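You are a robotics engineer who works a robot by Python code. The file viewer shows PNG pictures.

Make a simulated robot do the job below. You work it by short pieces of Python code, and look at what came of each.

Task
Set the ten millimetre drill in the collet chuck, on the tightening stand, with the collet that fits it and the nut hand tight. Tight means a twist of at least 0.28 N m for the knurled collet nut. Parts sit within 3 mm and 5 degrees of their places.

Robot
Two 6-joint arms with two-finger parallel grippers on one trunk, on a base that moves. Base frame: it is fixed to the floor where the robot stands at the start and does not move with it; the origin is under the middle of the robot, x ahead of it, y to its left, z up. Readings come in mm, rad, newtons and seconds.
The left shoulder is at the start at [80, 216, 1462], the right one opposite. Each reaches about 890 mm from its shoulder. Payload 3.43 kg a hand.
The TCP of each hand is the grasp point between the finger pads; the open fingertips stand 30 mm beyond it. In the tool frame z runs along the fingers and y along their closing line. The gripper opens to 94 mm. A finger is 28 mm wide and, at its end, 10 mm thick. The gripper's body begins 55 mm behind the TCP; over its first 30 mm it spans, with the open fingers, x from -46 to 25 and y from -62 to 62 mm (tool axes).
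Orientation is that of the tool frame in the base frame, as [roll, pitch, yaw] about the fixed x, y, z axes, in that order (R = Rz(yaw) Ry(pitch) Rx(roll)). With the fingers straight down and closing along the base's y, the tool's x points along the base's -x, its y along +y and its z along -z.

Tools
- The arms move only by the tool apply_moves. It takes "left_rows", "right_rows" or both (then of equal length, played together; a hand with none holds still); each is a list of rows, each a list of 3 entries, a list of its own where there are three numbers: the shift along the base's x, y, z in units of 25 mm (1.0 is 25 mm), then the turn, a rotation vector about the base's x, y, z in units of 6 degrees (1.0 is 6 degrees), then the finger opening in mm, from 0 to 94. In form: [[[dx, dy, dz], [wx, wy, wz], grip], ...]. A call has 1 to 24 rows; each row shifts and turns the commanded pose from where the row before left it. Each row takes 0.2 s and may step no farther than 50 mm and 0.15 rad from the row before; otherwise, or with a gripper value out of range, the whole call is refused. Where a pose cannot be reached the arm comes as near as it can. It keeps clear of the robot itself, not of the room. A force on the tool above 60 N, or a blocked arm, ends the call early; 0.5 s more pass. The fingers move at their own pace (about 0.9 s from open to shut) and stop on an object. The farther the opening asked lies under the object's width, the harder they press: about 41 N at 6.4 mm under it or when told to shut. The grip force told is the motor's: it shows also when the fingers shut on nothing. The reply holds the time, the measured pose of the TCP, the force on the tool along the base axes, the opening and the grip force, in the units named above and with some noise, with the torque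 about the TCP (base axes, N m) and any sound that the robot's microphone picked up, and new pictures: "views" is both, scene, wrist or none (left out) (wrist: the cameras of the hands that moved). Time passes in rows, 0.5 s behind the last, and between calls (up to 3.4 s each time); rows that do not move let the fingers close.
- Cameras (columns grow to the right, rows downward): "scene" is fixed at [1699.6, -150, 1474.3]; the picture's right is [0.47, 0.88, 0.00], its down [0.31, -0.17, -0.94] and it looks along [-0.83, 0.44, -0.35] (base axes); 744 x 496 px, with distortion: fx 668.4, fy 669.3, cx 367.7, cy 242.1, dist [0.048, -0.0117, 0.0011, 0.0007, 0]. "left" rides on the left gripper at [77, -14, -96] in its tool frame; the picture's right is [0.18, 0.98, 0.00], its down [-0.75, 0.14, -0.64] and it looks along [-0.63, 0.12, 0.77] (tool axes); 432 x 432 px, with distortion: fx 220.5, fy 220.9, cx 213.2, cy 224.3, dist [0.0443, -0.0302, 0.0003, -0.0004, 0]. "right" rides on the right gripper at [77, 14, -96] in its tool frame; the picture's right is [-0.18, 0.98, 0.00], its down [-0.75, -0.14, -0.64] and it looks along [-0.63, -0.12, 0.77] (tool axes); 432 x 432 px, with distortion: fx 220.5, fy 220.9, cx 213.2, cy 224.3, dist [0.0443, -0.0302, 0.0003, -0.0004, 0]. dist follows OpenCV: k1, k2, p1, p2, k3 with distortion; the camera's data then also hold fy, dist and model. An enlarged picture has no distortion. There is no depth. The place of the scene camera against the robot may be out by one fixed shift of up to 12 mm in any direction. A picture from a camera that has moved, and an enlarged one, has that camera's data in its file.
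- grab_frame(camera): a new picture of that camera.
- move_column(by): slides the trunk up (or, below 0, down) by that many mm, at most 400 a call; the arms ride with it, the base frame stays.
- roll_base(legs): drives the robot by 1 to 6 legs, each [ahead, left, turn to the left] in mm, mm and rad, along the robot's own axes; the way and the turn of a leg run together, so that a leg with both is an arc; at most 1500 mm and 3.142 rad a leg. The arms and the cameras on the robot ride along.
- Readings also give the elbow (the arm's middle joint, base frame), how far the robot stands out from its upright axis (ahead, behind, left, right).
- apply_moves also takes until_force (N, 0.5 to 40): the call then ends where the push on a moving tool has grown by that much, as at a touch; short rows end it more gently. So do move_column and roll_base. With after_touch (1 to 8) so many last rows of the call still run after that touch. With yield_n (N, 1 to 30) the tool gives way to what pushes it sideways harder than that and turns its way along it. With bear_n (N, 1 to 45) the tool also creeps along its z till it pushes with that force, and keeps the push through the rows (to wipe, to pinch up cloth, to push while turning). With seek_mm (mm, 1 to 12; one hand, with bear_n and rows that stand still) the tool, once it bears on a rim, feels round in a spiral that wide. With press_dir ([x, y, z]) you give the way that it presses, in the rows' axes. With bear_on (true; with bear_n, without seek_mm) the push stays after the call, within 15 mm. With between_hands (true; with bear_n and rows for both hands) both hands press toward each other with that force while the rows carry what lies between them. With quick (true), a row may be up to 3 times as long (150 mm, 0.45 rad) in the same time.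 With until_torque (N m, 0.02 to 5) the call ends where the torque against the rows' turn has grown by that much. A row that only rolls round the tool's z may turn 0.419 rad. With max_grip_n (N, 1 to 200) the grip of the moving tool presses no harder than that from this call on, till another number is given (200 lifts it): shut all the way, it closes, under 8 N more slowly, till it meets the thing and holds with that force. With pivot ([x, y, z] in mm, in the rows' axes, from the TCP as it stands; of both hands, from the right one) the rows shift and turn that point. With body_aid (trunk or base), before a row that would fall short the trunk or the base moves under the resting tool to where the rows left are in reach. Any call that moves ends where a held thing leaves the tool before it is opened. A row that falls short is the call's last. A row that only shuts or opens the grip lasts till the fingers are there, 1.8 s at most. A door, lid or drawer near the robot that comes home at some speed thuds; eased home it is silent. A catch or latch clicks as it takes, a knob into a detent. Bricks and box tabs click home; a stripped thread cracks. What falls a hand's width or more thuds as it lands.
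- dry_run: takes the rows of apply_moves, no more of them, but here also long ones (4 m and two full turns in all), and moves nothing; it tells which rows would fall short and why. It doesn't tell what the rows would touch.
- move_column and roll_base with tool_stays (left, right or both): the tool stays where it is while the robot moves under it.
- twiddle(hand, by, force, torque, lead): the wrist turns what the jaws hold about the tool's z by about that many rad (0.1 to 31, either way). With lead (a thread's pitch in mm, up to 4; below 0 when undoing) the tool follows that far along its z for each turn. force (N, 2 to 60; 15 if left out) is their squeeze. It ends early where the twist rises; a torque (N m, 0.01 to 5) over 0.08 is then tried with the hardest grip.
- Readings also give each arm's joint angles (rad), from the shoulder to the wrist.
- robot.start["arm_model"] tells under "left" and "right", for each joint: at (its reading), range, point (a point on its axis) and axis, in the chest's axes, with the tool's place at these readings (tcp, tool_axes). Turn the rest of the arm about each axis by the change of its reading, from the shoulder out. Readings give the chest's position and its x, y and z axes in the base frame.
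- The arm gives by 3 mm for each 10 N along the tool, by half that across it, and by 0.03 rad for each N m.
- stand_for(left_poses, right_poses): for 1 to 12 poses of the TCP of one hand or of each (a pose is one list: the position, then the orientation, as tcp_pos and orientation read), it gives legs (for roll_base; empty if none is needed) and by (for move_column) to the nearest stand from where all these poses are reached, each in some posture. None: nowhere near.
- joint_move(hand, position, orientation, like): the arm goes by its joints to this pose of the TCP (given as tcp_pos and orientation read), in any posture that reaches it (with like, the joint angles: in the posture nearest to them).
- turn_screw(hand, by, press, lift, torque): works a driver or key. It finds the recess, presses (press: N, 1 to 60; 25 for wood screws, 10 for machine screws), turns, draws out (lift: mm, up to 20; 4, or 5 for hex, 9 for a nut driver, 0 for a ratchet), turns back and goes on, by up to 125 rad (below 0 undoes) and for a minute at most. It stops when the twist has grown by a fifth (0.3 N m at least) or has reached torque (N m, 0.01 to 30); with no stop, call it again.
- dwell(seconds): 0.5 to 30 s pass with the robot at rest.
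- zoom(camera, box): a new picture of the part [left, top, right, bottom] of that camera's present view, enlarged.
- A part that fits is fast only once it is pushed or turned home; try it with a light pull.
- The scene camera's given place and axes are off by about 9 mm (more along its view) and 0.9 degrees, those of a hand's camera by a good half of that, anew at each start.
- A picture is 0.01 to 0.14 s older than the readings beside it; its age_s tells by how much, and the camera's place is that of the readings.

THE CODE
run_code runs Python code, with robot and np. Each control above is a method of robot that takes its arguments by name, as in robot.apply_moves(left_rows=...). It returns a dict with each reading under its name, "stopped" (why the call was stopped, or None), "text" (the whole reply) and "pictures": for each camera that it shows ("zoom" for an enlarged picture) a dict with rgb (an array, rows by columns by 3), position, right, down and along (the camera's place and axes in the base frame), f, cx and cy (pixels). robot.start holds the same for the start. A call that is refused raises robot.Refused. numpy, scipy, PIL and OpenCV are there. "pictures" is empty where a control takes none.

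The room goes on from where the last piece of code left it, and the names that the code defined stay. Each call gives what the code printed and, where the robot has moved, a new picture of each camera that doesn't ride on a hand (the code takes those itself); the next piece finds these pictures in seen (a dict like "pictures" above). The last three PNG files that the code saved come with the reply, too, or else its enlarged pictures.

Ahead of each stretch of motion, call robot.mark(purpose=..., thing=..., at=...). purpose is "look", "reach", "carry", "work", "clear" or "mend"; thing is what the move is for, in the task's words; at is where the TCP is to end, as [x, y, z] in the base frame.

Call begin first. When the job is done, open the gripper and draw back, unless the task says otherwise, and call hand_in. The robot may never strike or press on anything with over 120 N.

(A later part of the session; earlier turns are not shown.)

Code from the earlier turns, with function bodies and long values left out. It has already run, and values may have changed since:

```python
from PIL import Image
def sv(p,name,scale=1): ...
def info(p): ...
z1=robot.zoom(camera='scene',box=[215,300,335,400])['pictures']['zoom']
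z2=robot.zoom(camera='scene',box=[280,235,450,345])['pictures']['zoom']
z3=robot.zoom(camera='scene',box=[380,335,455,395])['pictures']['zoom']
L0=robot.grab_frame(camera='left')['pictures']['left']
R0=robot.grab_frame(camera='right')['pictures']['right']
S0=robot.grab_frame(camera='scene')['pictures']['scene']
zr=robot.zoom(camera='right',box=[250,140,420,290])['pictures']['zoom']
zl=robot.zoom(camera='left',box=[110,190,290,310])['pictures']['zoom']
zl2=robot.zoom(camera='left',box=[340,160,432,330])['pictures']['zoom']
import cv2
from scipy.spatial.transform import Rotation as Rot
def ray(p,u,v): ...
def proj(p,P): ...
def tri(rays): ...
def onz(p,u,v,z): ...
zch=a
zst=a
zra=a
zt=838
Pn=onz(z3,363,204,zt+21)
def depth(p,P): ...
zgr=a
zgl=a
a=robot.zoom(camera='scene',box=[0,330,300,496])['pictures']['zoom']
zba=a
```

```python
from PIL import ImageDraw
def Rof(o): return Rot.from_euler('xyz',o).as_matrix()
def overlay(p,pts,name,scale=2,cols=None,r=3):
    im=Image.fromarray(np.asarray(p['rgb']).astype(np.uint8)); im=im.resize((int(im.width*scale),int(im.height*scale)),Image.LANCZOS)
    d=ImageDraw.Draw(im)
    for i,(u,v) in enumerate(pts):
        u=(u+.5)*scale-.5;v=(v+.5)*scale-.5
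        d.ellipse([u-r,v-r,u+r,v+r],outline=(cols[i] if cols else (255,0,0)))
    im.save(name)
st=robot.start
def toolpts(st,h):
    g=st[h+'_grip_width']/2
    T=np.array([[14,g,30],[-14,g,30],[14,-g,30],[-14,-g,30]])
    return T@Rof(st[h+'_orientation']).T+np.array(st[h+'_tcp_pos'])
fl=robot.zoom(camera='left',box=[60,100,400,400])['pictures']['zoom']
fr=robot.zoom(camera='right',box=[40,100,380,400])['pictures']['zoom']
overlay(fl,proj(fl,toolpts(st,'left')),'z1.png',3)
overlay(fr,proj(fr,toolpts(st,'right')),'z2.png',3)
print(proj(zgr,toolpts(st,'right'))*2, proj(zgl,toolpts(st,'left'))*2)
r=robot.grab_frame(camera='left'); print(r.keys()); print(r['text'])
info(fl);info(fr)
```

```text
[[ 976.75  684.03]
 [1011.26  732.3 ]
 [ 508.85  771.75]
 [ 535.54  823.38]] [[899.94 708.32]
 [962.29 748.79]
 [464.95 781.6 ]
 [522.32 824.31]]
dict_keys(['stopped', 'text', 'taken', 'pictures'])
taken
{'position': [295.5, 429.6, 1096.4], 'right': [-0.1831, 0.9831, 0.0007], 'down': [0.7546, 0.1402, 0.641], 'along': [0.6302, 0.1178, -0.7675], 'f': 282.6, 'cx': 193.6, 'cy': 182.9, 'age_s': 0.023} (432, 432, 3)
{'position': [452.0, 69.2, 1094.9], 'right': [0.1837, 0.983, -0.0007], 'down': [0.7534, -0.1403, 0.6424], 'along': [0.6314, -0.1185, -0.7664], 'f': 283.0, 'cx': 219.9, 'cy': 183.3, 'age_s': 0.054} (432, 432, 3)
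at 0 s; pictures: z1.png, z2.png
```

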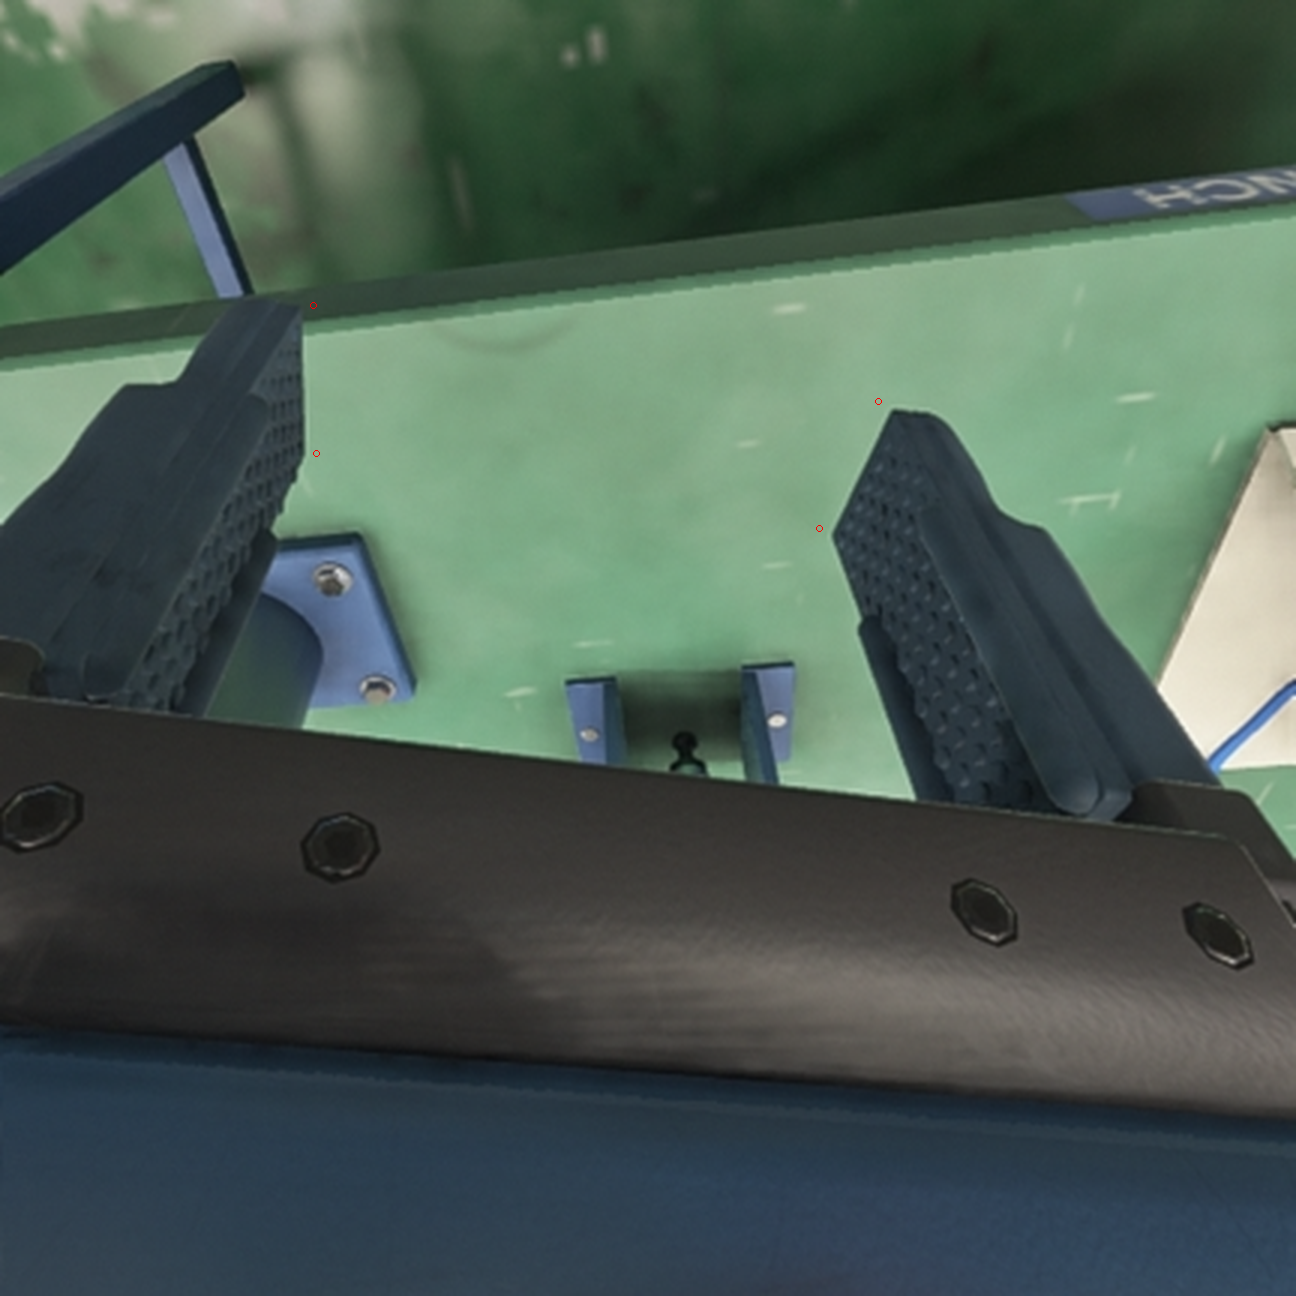

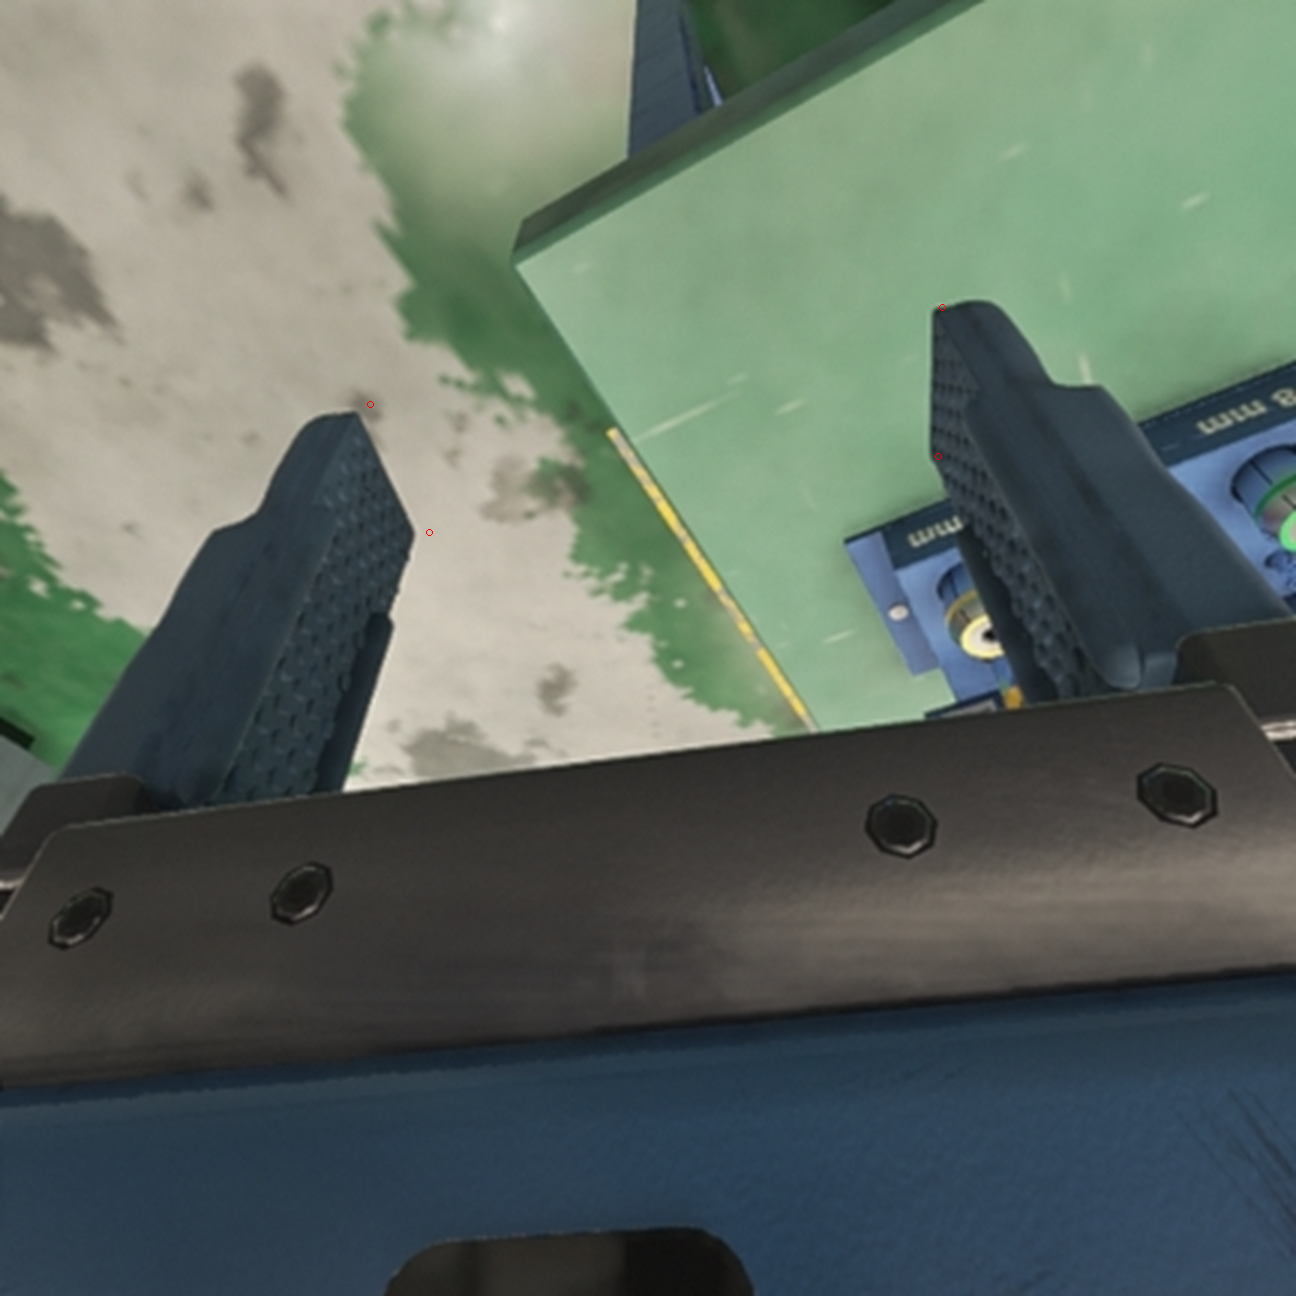

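```python
from scipy.optimize import least_squares
def camR(p): 
    M=np.c_[p['right'],p['down'],p['along']]; U,_,V=np.linalg.svd(M); return U@V
def corr(p,c):
    q=dict(p); R=camR(p); q['position']=np.array(p['position'],float)+R@c[:3]
    R2=R@Rot.from_rotvec(c[3:6]).as_matrix(); q['right'],q['down'],q['along']=R2.T
    return q
def px(u,v,s): return ((u+.5)/s-.5,(v+.5)/s-.5)
OBS=[] # (cam, pic, name, (u,v), sigma_px)
TOBS=[] # (cam,pic,state,hand,feature,(u,v),sigma)
def ob(cam,p,name,u,v,s=1,sig=1.0): OBS.append((cam,p,name,px(u,v,s),sig))
def tob(cam,p,stt,h,feat,u,v,s=1,sig=1.0): TOBS.append((cam,p,stt,h,feat,px(u,v,s),sig))
# tool feats: ('tip',sx,sy) ; ('scr',sx,sy,k)
for f,u,v in [(('tip',-1,1),1034,797),(('tip',-1,-1),543,895),(('tip',1,1),1000,755),(('scr',-1,-1,1),540,451),(('scr',-1,-1,0),637,436),(('scr',-1,1,0),868,397),(('scr',-1,1,1),959,382)]:
    tob('scene',zgr,st,'right',f,u,v,2,1.5)
for f,u,v in [(('tip',-1,1),1008,813),(('tip',1,1),947,775),(('tip',-1,-1),553,894),(('scr',-1,-1,1),600,423),(('scr',-1,-1,0),688,409),(('scr',-1,1,1),984,365)]:
    tob('scene',zgl,st,'left',f,u,v,2,1.5)
for f,u,v in [(('tip',1,-1),302,307),(('tip',-1,-1),305,453),(('tip',1,1),893,409),(('tip',-1,1),833,535),(('scr',1,-1,1),41,817),(('scr',1,-1,0),340,847),(('scr',1,1,0),984,912),(('scr',1,1,1),1218,935)]:
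    tob('left',fl,st,'left',f,u,v,3,0.7)
for f,u,v in [(('tip',1,-1),357,411),(('tip',-1,-1),416,535),(('tip',1,1),933,309),(('tip',-1,1),930,453),(('scr',1,-1,1),80,917),(('scr',1,-1,0),302,893),(('scr',1,1,0),901,826),(('scr',1,1,1),1177,795)]:
    tob('right',fr,st,'right',f,u,v,3,0.7)
ob('scene',zra,'green',1053,214,2);ob('right',zr,'green',694,442,2)
ob('scene',z1,'rivR',191,402);ob('right',zr,'rivR',131,561,2)
ob('scene',z1,'cornR',106,370);ob('right',zr,'cornR',59,468,2)
ob('scene',z2,'rivH',497,339);ob('left',zl,'rivH',506,543,2)
ob('scene',z2,'boltS',301,340);ob('left',zl,'boltS',238,492,2)
ob('scene',z2,'cornH',440,327);ob('left',zl,'cornH',475,480,2)
ob('scene',zba,'tabC',757,303,2,2);ob('right',fr,'tabC',517,266,3,1.5)
ob('scene',z1,'blockR',133,298);ob('right',zr,'blockR',127,507,2)
ob('scene',z2,'cornH2',668,303);ob('left',zl,'cornH2',757,574,2)
ob('scene',z1,'drill6',495,98);ob('right',zr,'drill6',775,645,2,3)
GP0=np.array([13.5,0.5,20,28,50,-65.])
def feat(f,g,op):
    if f[0]=='tip': return np.array([f[1]*g[0],f[2]*(op/2+g[1]),30.])
    return np.array([f[1]*g[2],f[2]*g[3+f[3]],g[5]])
CAL={}
EXTRA=[]
def solve(verbose=True):
    names=sorted({o[2] for o in OBS})
    P0=[]
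    for n in names:
        rs=[ray(corr(o[1],CAL.get(o[0],np.zeros(6))),*o[3]) for o in OBS if o[2]==n]
        P0.append(tri(rs)[0] if len(rs)>1 else rs[0][0]+rs[0][1]*(880-rs[0][0][2])/rs[0][1][2])
    keys=[]
    for o in TOBS:
        k=(id(o[2]),o[3])
        if k not in keys: keys.append(k)
    vkeys=[]
    for o in OBS:
        if o[0]!='scene':
            k=tuple(o[1]['position'])
            if k not in vkeys: vkeys.append(k)
    nK=len(keys); nV=len(vkeys)
    x0=np.r_[np.zeros(18),GP0,np.zeros(3*nK),np.zeros(6*nV),np.ravel(P0)]
    def unpack(x):
        C={'scene':x[:6],'left':x[6:12],'right':x[12:18]}; g=x[18:24]
        K=dict(zip(keys,x[24:24+3*nK].reshape(-1,3))); i=24+3*nK
        V=dict(zip(vkeys,x[i:i+6*nV].reshape(-1,6))); i+=6*nV
        return C,g,K,V,dict(zip(names,x[i:].reshape(-1,3)))
    def res(x):
        C,g,K,V,P=unpack(x); r=[]
        for cam,p,n,uv,sig in OBS:
            c=C[cam] if cam=='scene' else C[cam]+V[tuple(p['position'])]
            r+=list((proj(corr(p,c),P[n])[0]-uv)/sig)
        for cam,p,s,h,f,uv,sig in TOBS:
            W=Rof(s[h+'_orientation'])@feat(f,g,s[h+'_grip_width'])+np.array(s[h+'_tcp_pos'])+K[(id(s),h)]
            r+=list((proj(corr(p,C[cam]),W)[0]-uv)/sig)
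        r+=list(C['scene']/[8,8,12,.012,.012,.012])
        for h in('left','right'): r+=list(C[h]/[3,3,4,.006,.006,.006])
        r+=list((g-GP0)/[1,1,5,5,5,8])
        for k in K.values(): r+=list(k/0.6)
        for k in V.values(): r+=list(k/[.4,.4,.4,.001,.001,.001])
        for e in EXTRA: r+=list(np.atleast_1d(e(P,C)))
        return np.array(r)
    s=least_squares(res,x0,loss='soft_l1',f_scale=2.0,x_scale='jac')
    C,g,K,V,P=unpack(s.x); CAL.update(C)
    cov=np.linalg.pinv(s.jac.T@s.jac); sd=unpack(np.sqrt(np.diag(cov)))
    if verbose:
        for c in C: print(c,C[c][:3],np.degrees(C[c][3:]))
        print('g',g); print('K',list(K.values()))
        for n in P: print(n,P[n],sd[4][n])
        r=res(s.x)
        for i,o in enumerate(OBS):
            if np.abs(r[2*i:2*i+2]).max()>1.5: print('res',o[0],o[2],r[2*i:2*i+2])
        for i,o in enumerate(TOBS):
            j=i+len(OBS)
            if np.abs(r[2*j:2*j+2]).max()>1.5: print('res',o[0],o[3],o[4],r[2*j:2*j+2])
    return P,g,V
EXTRA.append(lambda P,C:(P['cornH'][2]-P['cornH2'][2])/0.3)
EXTRA.append(lambda P,C:(P['cornH'][2]-P['cornR'][2])/1.5)
P,g,V=solve()
```

```text
scene [-1.59 -1.27 15.35] [ 0.44 -0.26  0.35]
left [-0.12 -0.4   3.4 ] [ 0.3  -0.04 -0.11]
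right [-0.04 -0.1  -1.55] [-0.06  0.61  0.5 ]
g [ 13.59   1.06  24.24  21.71  39.53 -64.29]
K [array([ 0.09, -0.11,  0.04]), array([-0.07,  0.09,  0.01])]
blockR [658.86 116.6  875.27] [1.18 0.75 0.89]
boltS [571.52 396.67 866.66] [1.43 0.89 0.87]
cornH [566.83 473.32 853.6 ] [1.36 0.99 0.88]
cornH2 [597.83 583.86 853.7 ] [1.39 1.25 0.9 ]
cornR [662.54 103.67 852.1 ] [1.22 0.76 0.92]
drill6 [677.87 247.1  929.56] [1.57 1.01 1.03]
green [639.54 234.8  901.19] [1.04 0.8  0.79]
rivH [594.92 489.05 855.54] [1.45 1.06 0.95]
rivR [700.64 122.46 854.4 ] [1.35 0.81 0.98]
tabC [539.26  12.82 848.74] [1.5  1.24 1.72]
at 0 s; pictures: none, as the robot has not moved
```

```python
def C_(p,cam='scene'): return corr(p,CAL[cam])
def Z(p,u,v,z,s=1,cam='scene'): return onz(C_(p,cam),*px(u,v,s),z)
def onaxis(p,u,v,xy,s=1,cam='scene'):
    o,d=ray(C_(p,cam),*px(u,v,s)); t=(np.array(xy[:2])-o[:2])@d[:2]/(d[:2]@d[:2]); Q=o+t*d
    return Q
zt=850
# stand base plate corners (top z unknown), bottom corners on table
print('plate bottom near',Z(z2,143,459,zt),'right',Z(z2,335,370,zt),'left',Z(z2,28,399,zt))
for z in (860,862):
    A=Z(z2,27,381,z);B=Z(z2,335,352,z);N=Z(z2,143,443,z); print(z,A,B,N,(A+B)/2)
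b1=Z(z2,61,368,866.6);b2=Z(z2,301,340,866.6);b3=Z(z2,146,409,866.6); print(b1,b2,b3,(b1+b2)/2, np.degrees(np.arctan2(*(b2-b3)[1::-1])))
cS=(b1+b2)/2
T=onaxis(zst,729,455,cS,2); print('stand top',T, 'dia',972/2/zst['f']*depth(C_(zst),T), 'bore',(983-729)/zst['f']*depth(C_(zst),T))
Tk=onaxis(zst,(454+990)/2,(434+229)/2,cS,2); print('key top',Tk)
k1=Z(zst,454,434,Tk[2],2);k2=Z(zst,990,229,Tk[2],2); print(k1,k2,np.linalg.norm(k1-k2),np.degrees(np.arctan2(*(k2-k1)[1::-1])))
print('key base corners',Z(zst,322,571,T[2],2),Z(zst,453,621,T[2],2),Z(zst,593,567,T[2],2))
cH=(P['cornH']+P['cornH2'])/2; print('holder centre',cH)
Th=onaxis(zch,(231+1217)/2,(779+768)/2,cH,2); print('holder top',Th)
h1,h2,h3=[Z(zch,u,v,Th[2],2) for u,v in((231,779),(759,969),(1217,768))]; print(h1,h2,h3,np.degrees(np.arctan2(*(h2-h1)[1::-1])),np.degrees(np.arctan2(*(h3-h2)[1::-1])))
Tc=onaxis(zch,731,237,cH,2); print('chuck top',Tc,354/2/zch['f']*depth(C_(zch),Tc),298/2/zch['f']*depth(C_(zch),Tc))
Tf=onaxis(zch,727,577,cH,2); print('flange top',Tf,505/2/zch['f']*depth(C_(zch),Tf))
s1=Z(zch,590,618,Tf[2],2);s2=Z(zch,768,640,Tf[2],2); print('slot inner',s1,s2,np.linalg.norm(s1-s2),np.degrees(np.arctan2(*(s2-s1)[1::-1]))-90, np.degrees(np.arctan2(*((s1+s2)/2-Tf)[1::-1])))
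s1=Z(zch,573,838,Th[2],2);s2=Z(zch,746,863,Th[2],2); print('slot outer',s1,s2,np.linalg.norm(s1-s2),np.degrees(np.arctan2(*(s2-s1)[1::-1]))-90, np.degrees(np.arctan2(*((s1+s2)/2-Tf)[1::-1])))
nb=Z(z3,363,351,zt); o,d=ray(C_(z3),363,351); dh=d[:2]/np.linalg.norm(d[:2]); cN=nb[:2]+dh*20.5; Tn=onaxis(z3,363,205,cN); print('nut',cN,Tn,203/z3['f']*depth(C_(z3),Tn))
print('red',Z(zra,672,377,901.2,2),'yellow',Z(zra,269,550,901.2,2),'green',Z(zra,1053,214,901.2,2))
for n,u,v in(('a',757,303),('b',1487,13),('c',1487,818)): print(n,Z(zba,u,v,zt,2))
```

```text
plate bottom near [614.34 296.86 850.  ] right [577.21 411.23 850.  ] left [535.51 273.35 850.  ]
860 [536.92 272.83 860.  ] [578.37 410.79 860.  ] [618.06 295.63 860.  ] [557.65 341.81 860.  ]
862 [540.69 271.46 862.  ] [582.   408.97 862.  ] [621.56 294.19 862.  ] [561.34 340.21 862.  ]
[544.52 286.87 866.6 ] [571.43 396.56 866.6 ] [600.77 304.85 866.6 ] [557.97 341.72 866.6 ] 107.74075224819296
stand top [557.95 341.66 937.72] dia 65.82612504561561 bore 34.402954241947256
key top [557.87 341.49 946.81]
[565.12 318.69 946.81] [550.44 364.84 946.81] 48.434346767216 107.64611766496711
key base corners [562.55 309.86 937.72] [574.33 314.28 937.72] [570.69 326.01 937.72]
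holder centre [582.33 528.59 853.65]
holder top [582.23 528.43 929.23]
[561.5  488.17 929.23] [622.33 507.91 929.23] [602.98 568.71 929.23] 17.977180513794497 107.65321280570582
chuck top [582.21 528.39 981.9 ] 32.08604795545467 27.01028895685167
flange top [582.25 528.45 948.68] 46.152393521567994
slot inner [584.75 512.44 948.68] [597.08 523.84 948.68] 16.785502657062896 -47.25603357188568 -49.94960173595189
slot outer [588.6  508.6  929.23] [601.16 519.36 929.23] 16.533961006993184 -49.40474794371895 -48.88447484656813
nut [813.73 409.37] [813.4  408.85 872.57] 42.485142286410074
red [654.09 188.99 901.2 ] yellow [668.75 143.06 901.2 ] green [639.58 234.77 901.2 ]
a [541.54  12.43 850.  ]
b [437.82 343.79 850.  ]
c [939.38 136.23 850.  ]
at 0 s; pictures: none, as the robot has not moved
```

```python
th=np.radians(17.6); nv=np.array([np.cos(th),np.sin(th),0]); tv=np.array([-np.sin(th),np.cos(th),0])
def nt(P): return np.array([P@nv,P@tv,P[2]])
for n,u,v,z in(('wall/floor',378,231,0),('wall/floor2',418,219,0),('board front',423,263,850),('board back',488,286,850)):
    Q=Z(S0,u,v,z);print(n,Q,nt(Q))
for z in (500,550,600,650):
    A=Z(S0,284,187,z);B=Z(S0,373,184,z);print('drum',z,(A+B)/2,nt((A+B)/2),np.linalg.norm(A-B))
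for z in (100,150,200,300): print('shelf',z,nt(Z(S0,281,288,z)),nt(Z(S0,0,390,z)))
print('leg foot',nt(Z(fl,235,62,0,3,'left')),nt(Z(fl,245,97,0,3,'left')))
print('left view floor',[Z(L0,u,2,0,1,'left') for u in (2,216,430)])
def Rt(yaw,tilt):
    return Rot.from_euler('z',yaw,degrees=True).as_matrix()@Rot.from_euler('y',-tilt,degrees=True).as_matrix()@np.diag([-1.,1,-1])
def eul(R): return Rot.from_matrix(R).as_euler('xyz')
AM=robot.start['arm_model']
def fk(h,q):
    m=AM[h]; R=np.eye(3); t=np.zeros(3)
    for a,p,q0,qi in zip(m['axis'],m['point'],m['at'],q):
        Ri=Rot.from_rotvec(np.array(a)*(qi-q0)).as_matrix(); p=np.array(p)
        t=t+R@(p-Ri@p); R=R@Ri
    return R@np.array(m['tcp'])+t, R@np.array(m['tool_axes']).T
def ik(h,P,R,chest):
    def f(x):
        p,r=fk(h,np.r_[x[:2],0,x[2:]]); return np.r_[(p+chest-P)/100,Rot.from_matrix(r@R.T).as_rotvec()]
    s=least_squares(f,[0,.3,1.5,0,-1.8,0]); return np.r_[s.x[:2],0,s.x[2:]],round(float(np.abs(s.fun).max()),3)
ch=np.array([135,336,1462.])
for n,h,Pp,y,tl,dz in [('chuck','left',[575,529,985],-6,20,0),('chuck up','left',[575,529,1075],-6,20,0),('over stand','left',[552,345,1085],-29,20,0),('red','right',[648,187,917],17.6,20,0),('drill','right',[700,153,935],17.6,20,0),('drill over','right',[552,339,1090],25,20,0),('nut','left',[813,409,883],-15,0,-130),('nut on','left',[558,342,1030],-30,0,40),('nut over','left',[558,342,1085],-30,8,40)]:
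    print(n,ik(h,np.array(Pp,float),Rt(y,tl),ch+[0,0,dz]))
print(robot.stand_for(left_poses=[[813,409,883,*eul(Rt(-15,0))],[558,342,1015,*eul(Rt(-30,0))]],right_poses=[[648,187,917,*eul(Rt(17.6,20))],[552,339,1090,*eul(Rt(25,20))]]))
```

```text
wall/floor [-2013.36  1879.33     0.  ] [-1350.87  2400.14     0.  ]
wall/floor2 [-2100.96  2247.73     0.  ] [-1322.97  2777.78     0.  ]
board front [390.28 691.02 850.  ] [580.96 540.66 850.  ]
board back [579.33 745.3  850.  ] [777.57 535.24 850.  ]
drum 500 [-1549.2   1318.81   500.  ] [-1077.92  1725.51   500.  ] 487.10537328756527
drum 550 [-1382.47  1243.39   550.  ] [-941.79 1603.2   550.  ] 461.9990484008806
drum 600 [-1215.73  1167.97   600.  ] [-805.66 1480.9   600.  ] 436.89272351419595
drum 650 [-1048.99  1092.55   650.  ] [-669.54 1358.59  650.  ] 411.78639862751123
shelf 100 [-907.92 1231.62  100.  ] [-939.38  -61.45  100.  ]
shelf 150 [-817.74 1163.05  150.  ] [-848.06  -82.83  150.  ]
shelf 200 [-727.56 1094.47  200.  ] [-756.73 -104.22  200.  ]
shelf 300 [-547.19  957.32  300.  ] [-574.07 -146.99  300.  ]
leg foot [550.09 -94.67   0.  ] [585.84 -96.74   0.  ]
left view floor [array([ 309.3 , -340.12,    0.  ]), array([197.28, 420.04,   0.  ]), array([  20.14, 1172.64,    0.  ])]
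chuck (array([-0.05, -0.15,  0.  ,  2.09,  0.02, -1.59, -0.05]), 0.0)
chuck up (array([-0.05, -0.05,  0.  ,  2.29,  0.02, -1.9 , -0.04]), 0.0)
over stand (array([-0.56,  0.06,  0.  ,  2.21, -0.02, -1.92,  0.04]), 0.0)
red (array([-0.12,  0.03,  0.  ,  1.68,  0.06, -1.37, -0.19]), 0.0)
drill (array([-0.03,  0.17,  0.  ,  1.56,  0.1 , -1.4 , -0.28]), 0.0)
drill over (array([-0.6 ,  0.08,  0.  ,  2.19, -0.06, -1.93,  0.14]), 0.0)
nut (array([-0.23,  0.85,  0.  ,  0.73,  0.  , -1.58, -0.03]), 0.0)
nut on (array([-0.55,  0.16,  0.  ,  1.8 ,  0.  , -1.96,  0.02]), 0.0)
nut over (array([-0.55,  0.14,  0.  ,  2.  , -0.  , -2.  ,  0.02]), 0.0)
{'stopped': None, 'text': 'legs: None\nby: None', 'legs': None, 'by': None, 'pictures': {}}
at 0 s; pictures: scene
```

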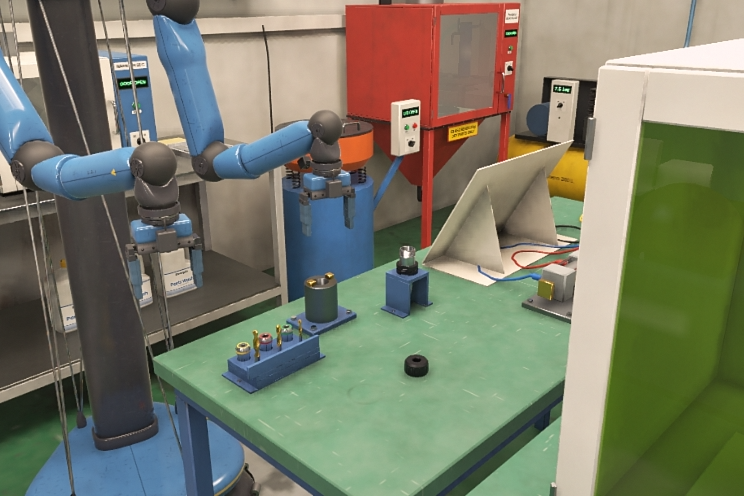

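```python
print(robot.stand_for(left_poses=[[813,409,883,*eul(Rt(-15,0))]])['text'])
print(robot.stand_for(left_poses=[[575,529,985,*eul(Rt(-6,20))],[575,529,1075,*eul(Rt(-6,20))],[552,345,1085,*eul(Rt(-29,20))]],right_poses=[[648,187,917,*eul(Rt(17.6,20))],[552,339,1090,*eul(Rt(25,20))]])['text'])
print(robot.stand_for(left_poses=[[900,440,883,*eul(Rt(-15,0))]])['text'])
print(robot.stand_for(left_poses=[[1000,470,883,*eul(Rt(-15,0))]])['text'])
a=robot.zoom(camera='left',box=[0,0,432,200])['pictures']['zoom']; 
b=dict(a); b['rgb']=np.clip((a['rgb']/255.)**0.55*255,0,255); sv(b,'z1.png',2.5)
```

```text
legs: [[225.0, 150.0, 0.0], [0.0, 0.0, -0.262]]
by: -100.0
legs: [[150.0, 150.0, 0.0]]
by: 0.0
legs: [[225.0, 225.0, 0.0], [0.0, 0.0, -0.262]]
by: -200.0
legs: [[825.0, -225.0, 0.0]]
by: -100.0
at 0 s; pictures: scene, z1.png
```

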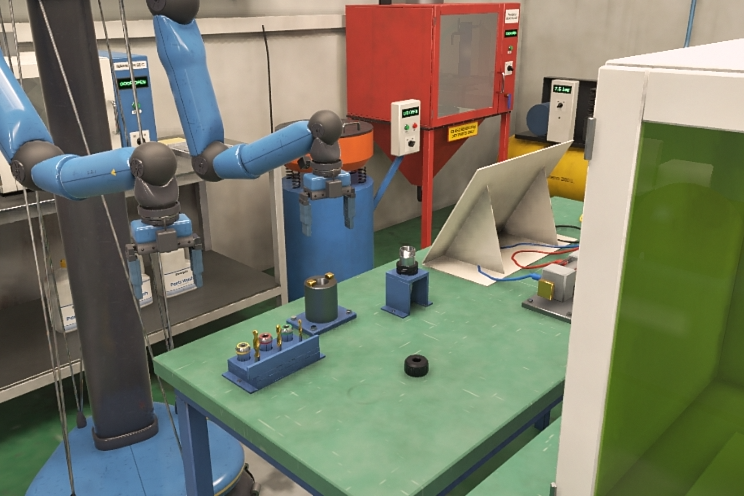

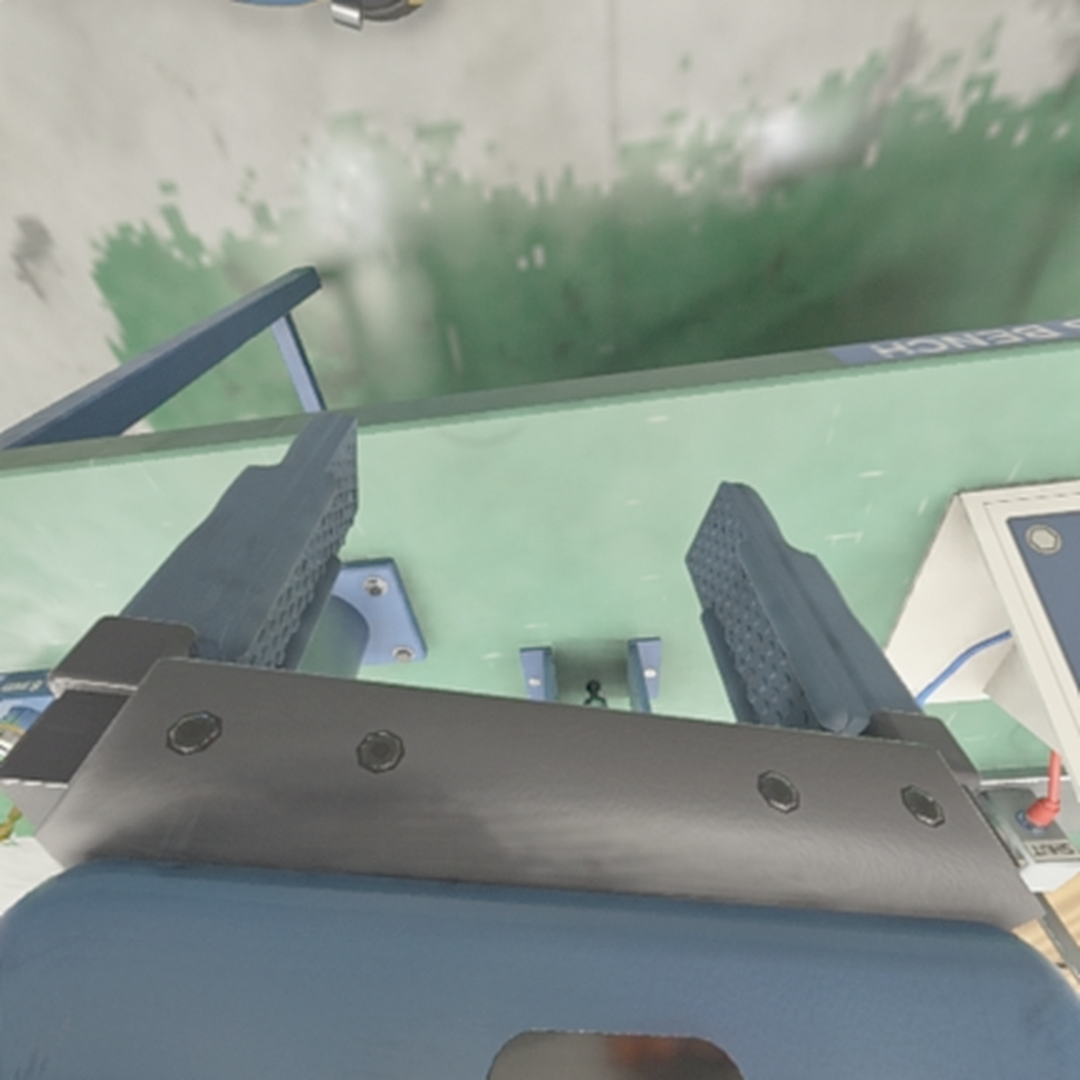

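```python
LAST=robot.start
def pose(h,s=None):
    s=s or LAST; return np.array(s[h+'_tcp_pos'],float),Rof(s[h+'_orientation'])
def upd(r,show=True):
    global LAST
    d=dict(LAST); d.update(r); LAST=d
    if show: print(r['text'])
    return d
def mkrows(P0,R0,way,g0,n=None,step=35,ease=True):
    # way: list of (P,R,grip); smooth path through them
    Ps=[np.array(P0,float)]+[np.array(w[0],float) for w in way]; Rs=[R0]+[w[1] for w in way]; Gs=[g0]+[w[2] for w in way]
    L=[max(np.linalg.norm(Ps[i+1]-Ps[i]),np.linalg.norm(Rot.from_matrix(Rs[i+1]@Rs[i].T).as_rotvec())*330,1e-3) for i in range(len(way))]
    S=np.r_[0,np.cumsum(L)]
    if n is None: n=int(min(24,max(2,np.ceil(S[-1]/step*(1.35 if ease else 1)))))
    u=np.linspace(0,1,n+1); 
    if ease: u=0.35*u+0.65*(3*u*u-2*u**3)
    rows=[];Pp,Rp=Ps[0],Rs[0]
    for s in u[1:]*S[-1]:
        i=min(np.searchsorted(S,s,side='right')-1,len(way)-1); a=min(1,(s-S[i])/L[i])
        Pn=Ps[i]+(Ps[i+1]-Ps[i])*a; Rn=Rot.from_rotvec(Rot.from_matrix(Rs[i+1]@Rs[i].T).as_rotvec()*a).as_matrix()@Rs[i]
        rows.append([((Pn-Pp)/25).tolist(),(np.degrees(Rot.from_matrix(Rn@Rp.T).as_rotvec())/6).tolist(),float(np.clip(Gs[i]+(Gs[i+1]-Gs[i])*a,0,94))]); Pp,Rp=Pn,Rn
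    return rows
B=np.array([135,336,0.])
lr=mkrows(*pose('left'),[(np.array([553,531,1055.])-B,Rt(-6,20),60)],94,n=11)
rr=mkrows(*pose('right'),[(np.array([616,177,1010.])-B,Rt(17.6,20),38)],94,n=11)
print(robot.dry_run(left_rows=lr,right_rows=rr)['text'])
```

```text
every row is in reach
at 0 s; pictures: scene
```

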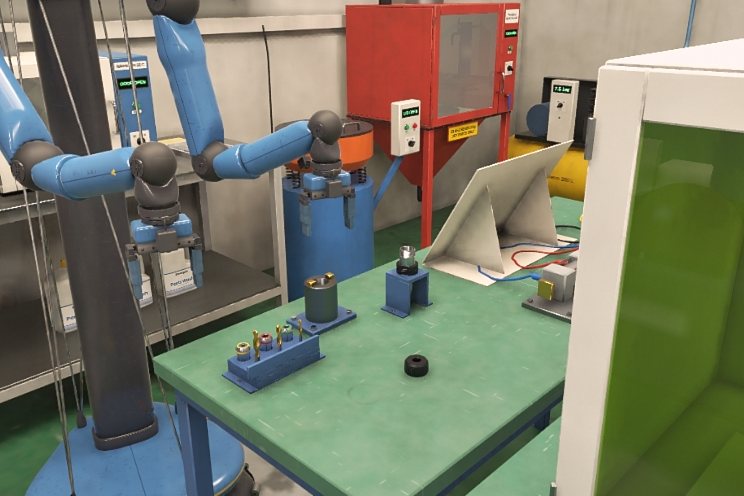

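```python
robot.mark(purpose='reach',thing='collet chuck',at=[553,531,1055])
s1=upd(robot.apply_moves(left_rows=lr,right_rows=rr,views='wrist'))
L1=s1['pictures']['left'];R1=s1['pictures']['right']
L1z=robot.zoom(camera='left',box=[232,120,432,320])['pictures']['zoom']
if s1['stopped'] is None:
    s2=upd(robot.roll_base(legs=[[135,336,0]]))
    L2=robot.zoom(camera='left',box=[100,100,340,340])['pictures']['zoom']; sv(L2,'z1.png',3)
    R2=robot.zoom(camera='right',box=[90,100,330,340])['pictures']['zoom']; sv(R2,'z2.png',3)
    sv(L1z,'z3.png',2)
```

```text
time: 2.7
left_tcp_pos: [418.5, 192.0, 1054.7]
left_orientation: [-3.14, 0.35, 3.041]
left_wrist_force: [-0.4, -0.3, 0.3]
left_moment: [-0.02, -0.02, 0.01]
left_grip_width: 61.4
left_finger_force: 0.1
left_joint angles: [-0.061, -0.141, 0.0, 2.314, 0.016, -1.824, -0.035]
left_elbow: [65.6, 218.2, 1098.4]
right_tcp_pos: [480.1, -159.5, 1010.2]
right_orientation: [-3.14, 0.345, -2.835]
right_wrist_force: [-0.8, -0.1, 0.2]
right_moment: [-0.01, 0.01, -0.02]
right_grip_width: 38.0
right_finger_force: 0.1
right_joint angles: [-0.106, -0.01, 0.0, 2.028, 0.066, -1.677, -0.183]
right_elbow: [112.0, -212.4, 1102.7]
left joints allow a turn about the tool's z of: [2.967, -2.967]
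right joints allow a turn about the tool's z of: [3.142, -2.793]
trunk travel left (down, up): [-794.0, 46.0]
robot x, y, heading: [1.8, -1.3, -0.001]
stands out: [510.0, 332.0, 304.0, 305.0]
chest position: [0.5, -1.4, 1461.9]
chest axes: [[1.0, 0.0, 0.0], [0.0, 1.0, 0.0001], [0.0, -0.0001, 1.0]]
time: 4.9
left_tcp_pos: [556.5, 534.8, 1051.3]
left_orientation: [-3.134, 0.348, 3.038]
left_wrist_force: [-0.3, 0.3, -0.3]
left_moment: [-0.07, 0.05, 0.02]
left_grip_width: 61.4
left_finger_force: 0.0
left_joint angles: [-0.058, -0.141, 0.0, 2.313, 0.019, -1.822, -0.037]
left_elbow: [201.9, 558.3, 1096.1]
right_tcp_pos: [616.9, 183.9, 1010.2]
right_orientation: [-3.135, 0.341, -2.84]
right_wrist_force: [-0.3, 0.5, -0.1]
right_moment: [-0.02, 0.02, -0.04]
right_grip_width: 38.0
right_finger_force: 0.0
right_joint angles: [-0.106, -0.01, 0.0, 2.028, 0.065, -1.679, -0.182]
right_elbow: [246.9, 129.6, 1102.1]
trunk travel left (down, up): [-794.0, 46.0]
robot x, y, heading: [137.2, 343.6, -0.001]
stands out: [512.0, 383.0, 367.0, 364.0]
chest position: [139.3, 348.5, 1462.9]
chest axes: [[1.0, -0.0052, -0.0014], [0.0052, 1.0, -0.0036], [0.0014, 0.0036, 1.0]]
at 5 s; pictures: scene, z1.png, z2.png, z3.png
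```

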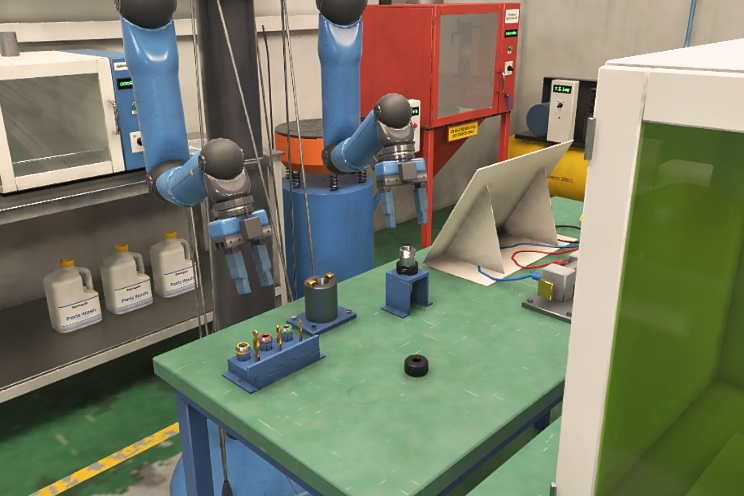

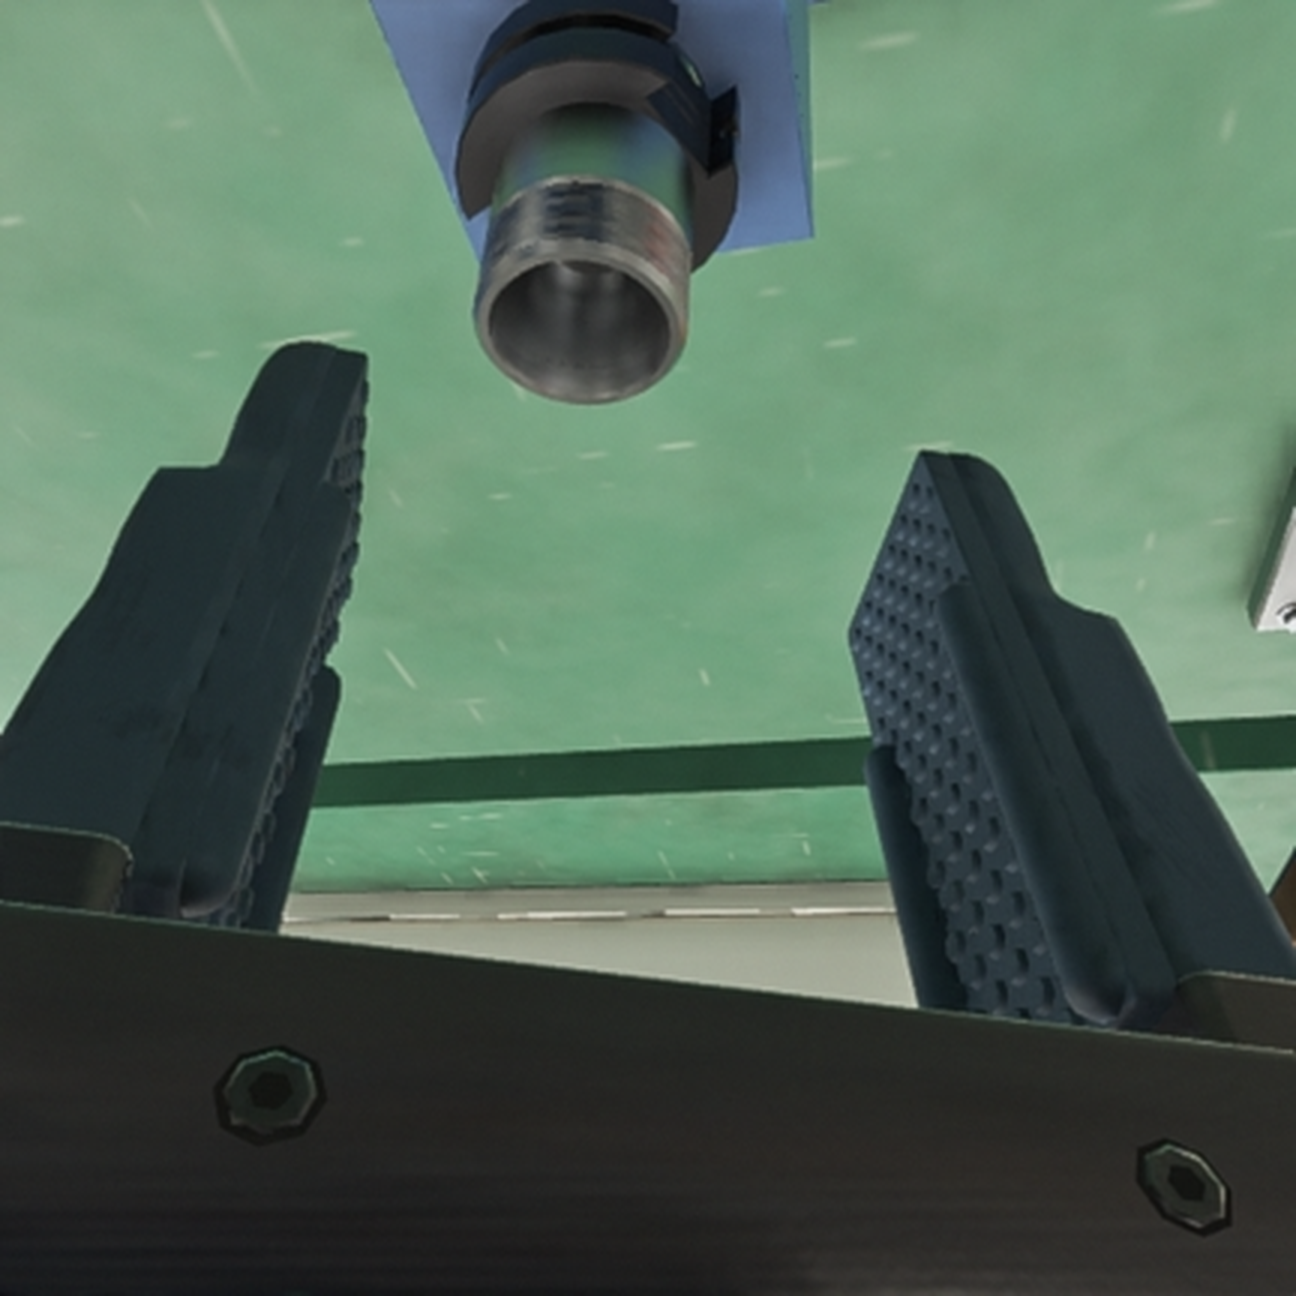

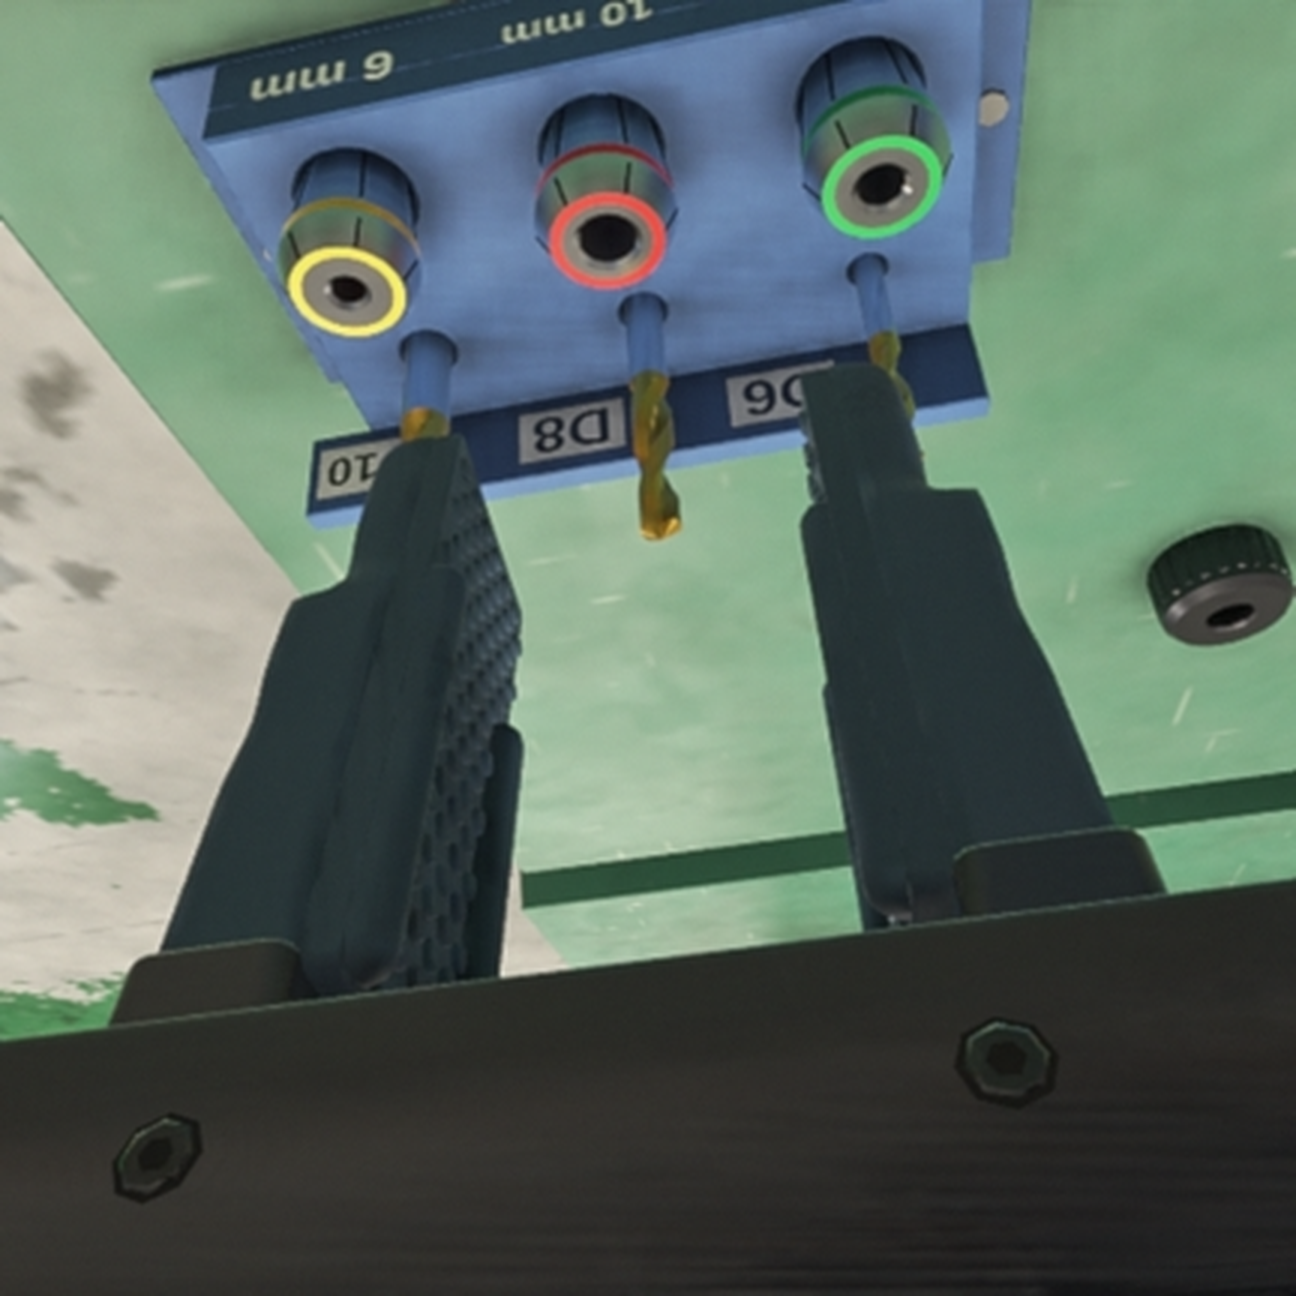

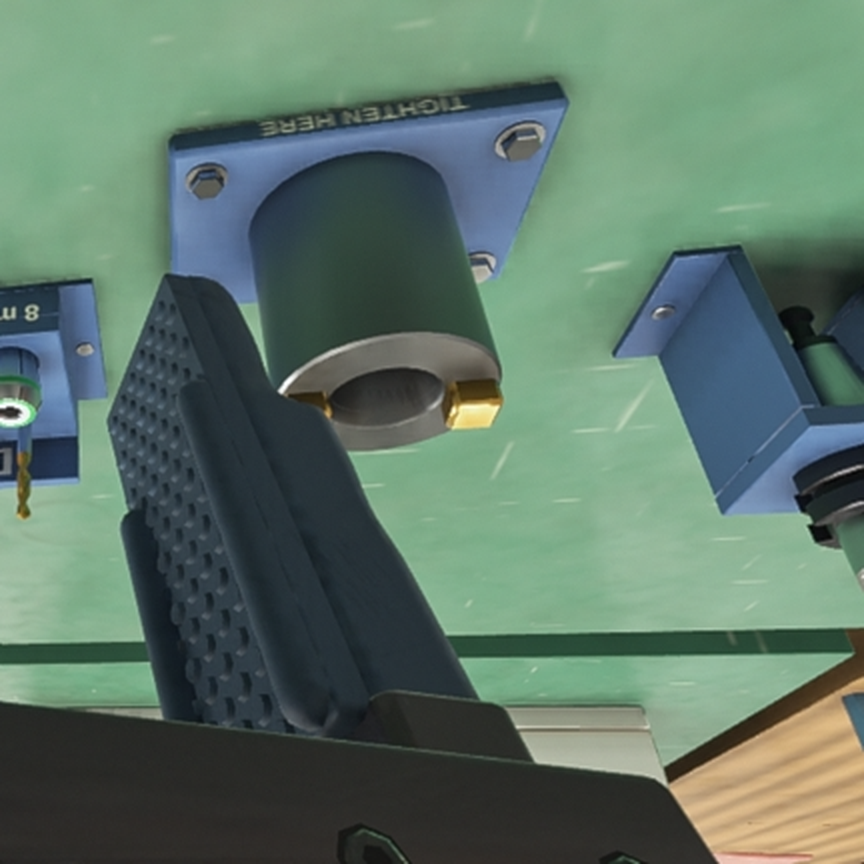

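```python
s3=upd(robot.dwell(seconds=0.5))
L3=robot.zoom(camera='left',box=[150,60,280,190])['pictures']['zoom']; sv(L3,'z1.png',3); info(L3)
R3=robot.zoom(camera='right',box=[100,70,340,310])['pictures']['zoom']; sv(R3,'z2.png',3); info(R3)
def zoomat(cam,Pw,half,ref=None):
    ref=ref or (S0 if cam=='scene' else robot.grab_frame(camera=cam)['pictures'][cam])
    u,v=proj(C_(ref,cam),Pw)[0]; H,W=ref['rgb'].shape[:2]; hw=half*W/H
    u=np.clip(u,hw,W-hw); v=np.clip(v,half,H-half)
    return robot.zoom(camera=cam,box=[int(round(u-hw)),int(round(v-half)),int(round(u+hw)),int(round(v+half))])['pictures']['zoom']
S3l=zoomat('scene',pose('left')[0]+[0,0,20],35); S3r=zoomat('scene',pose('right')[0]+[0,0,20],40)
im=np.vstack([S3l['rgb'],S3r['rgb']]); sv({'rgb':im},'z3.png',1.5)
for h,p in(('left',S3l),('right',S3r)):
    for f in [('tip',-1,-1),('tip',-1,1),('tip',1,1),('scr',-1,-1,1),('scr',-1,-1,0),('scr',-1,1,1)]:
        Pp,Rr=pose(h); print(h,f,(proj(C_(p),Rr@feat(f,g,LAST[h+'_grip_width'])+Pp)[0]+[0,500*(h=='right')])*1.5)
```

```text
time: 5.4
left_tcp_pos: [555.9, 534.0, 1054.4]
left_orientation: [-3.138, 0.349, 3.034]
left_wrist_force: [-0.2, 0.4, -0.2]
left_mean force: [0.09, 0.03, -0.47]
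left_moment: [-0.01, -0.01, -0.02]
left_grip_width: 61.4
left_finger_force: 0.0
left_joint angles: [-0.058, -0.141, 0.0, 2.313, 0.017, -1.822, -0.037]
left_elbow: [201.9, 558.3, 1096.1]
right_tcp_pos: [616.2, 180.4, 1009.6]
right_orientation: [-3.138, 0.344, -2.84]
right_wrist_force: [0.5, -0.3, 1.0]
right_mean force: [0.34, -0.54, 0.16]
right_moment: [-0.01, -0.01, 0.01]
right_grip_width: 38.0
right_finger_force: 0.1
right_joint angles: [-0.105, -0.01, 0.0, 2.028, 0.066, -1.679, -0.183]
right_elbow: [246.2, 130.1, 1100.7]
trunk travel left (down, up): [-794.0, 46.0]
robot x, y, heading: [137.2, 343.4, -0.001]
stands out: [511.0, 383.0, 366.0, 364.0]
chest position: [137.4, 343.3, 1462.4]
chest axes: [[1.0, -0.0052, -0.0005], [0.0052, 1.0, -0.0008], [0.0005, 0.0007, 1.0]]
{'position': [451.6, 529.8, 1118.1], 'right': [-0.0665, 0.9956, -0.066], 'down': [0.5015, 0.0906, 0.8604], 'along': [0.8626, 0.0241, -0.5053], 'f': 736.2, 'cx': 209.9, 'cy': 542.6, 'age_s': 0.045} (432, 432, 3)
{'position': [511.8, 163.3, 1074.1], 'right': [-0.1259, 0.9903, 0.0593], 'down': [0.5132, 0.0139, 0.8581], 'along': [0.849, 0.1385, -0.51], 'f': 401.2, 'cx': 203.7, 'cy': 276.8, 'age_s': 0.042} (432, 432, 3)
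left ('tip', -1, -1) [456.14 641.55]
left ('tip', -1, 1) [756.38 601.3 ]
left ('tip', 1, 1) [698.3  608.03]
left ('scr', -1, -1, 1) [375.36 148.24]
left ('scr', -1, -1, 0) [461.89 138.95]
left ('scr', -1, 1, 1) [753.29 107.64]
right ('tip', -1, -1) [ 554.19 1400.53]
right ('tip', -1, 1) [ 726.74 1338.54]
right ('tip', 1, 1) [ 649.45 1344.67]
right ('scr', -1, -1, 1) [362.52 935.21]
right ('scr', -1, -1, 0) [444.12 911.38]
right ('scr', -1, 1, 1) [712.19 833.13]
at 5 s; pictures: scene, z1.png, z2.png, z3.png
```

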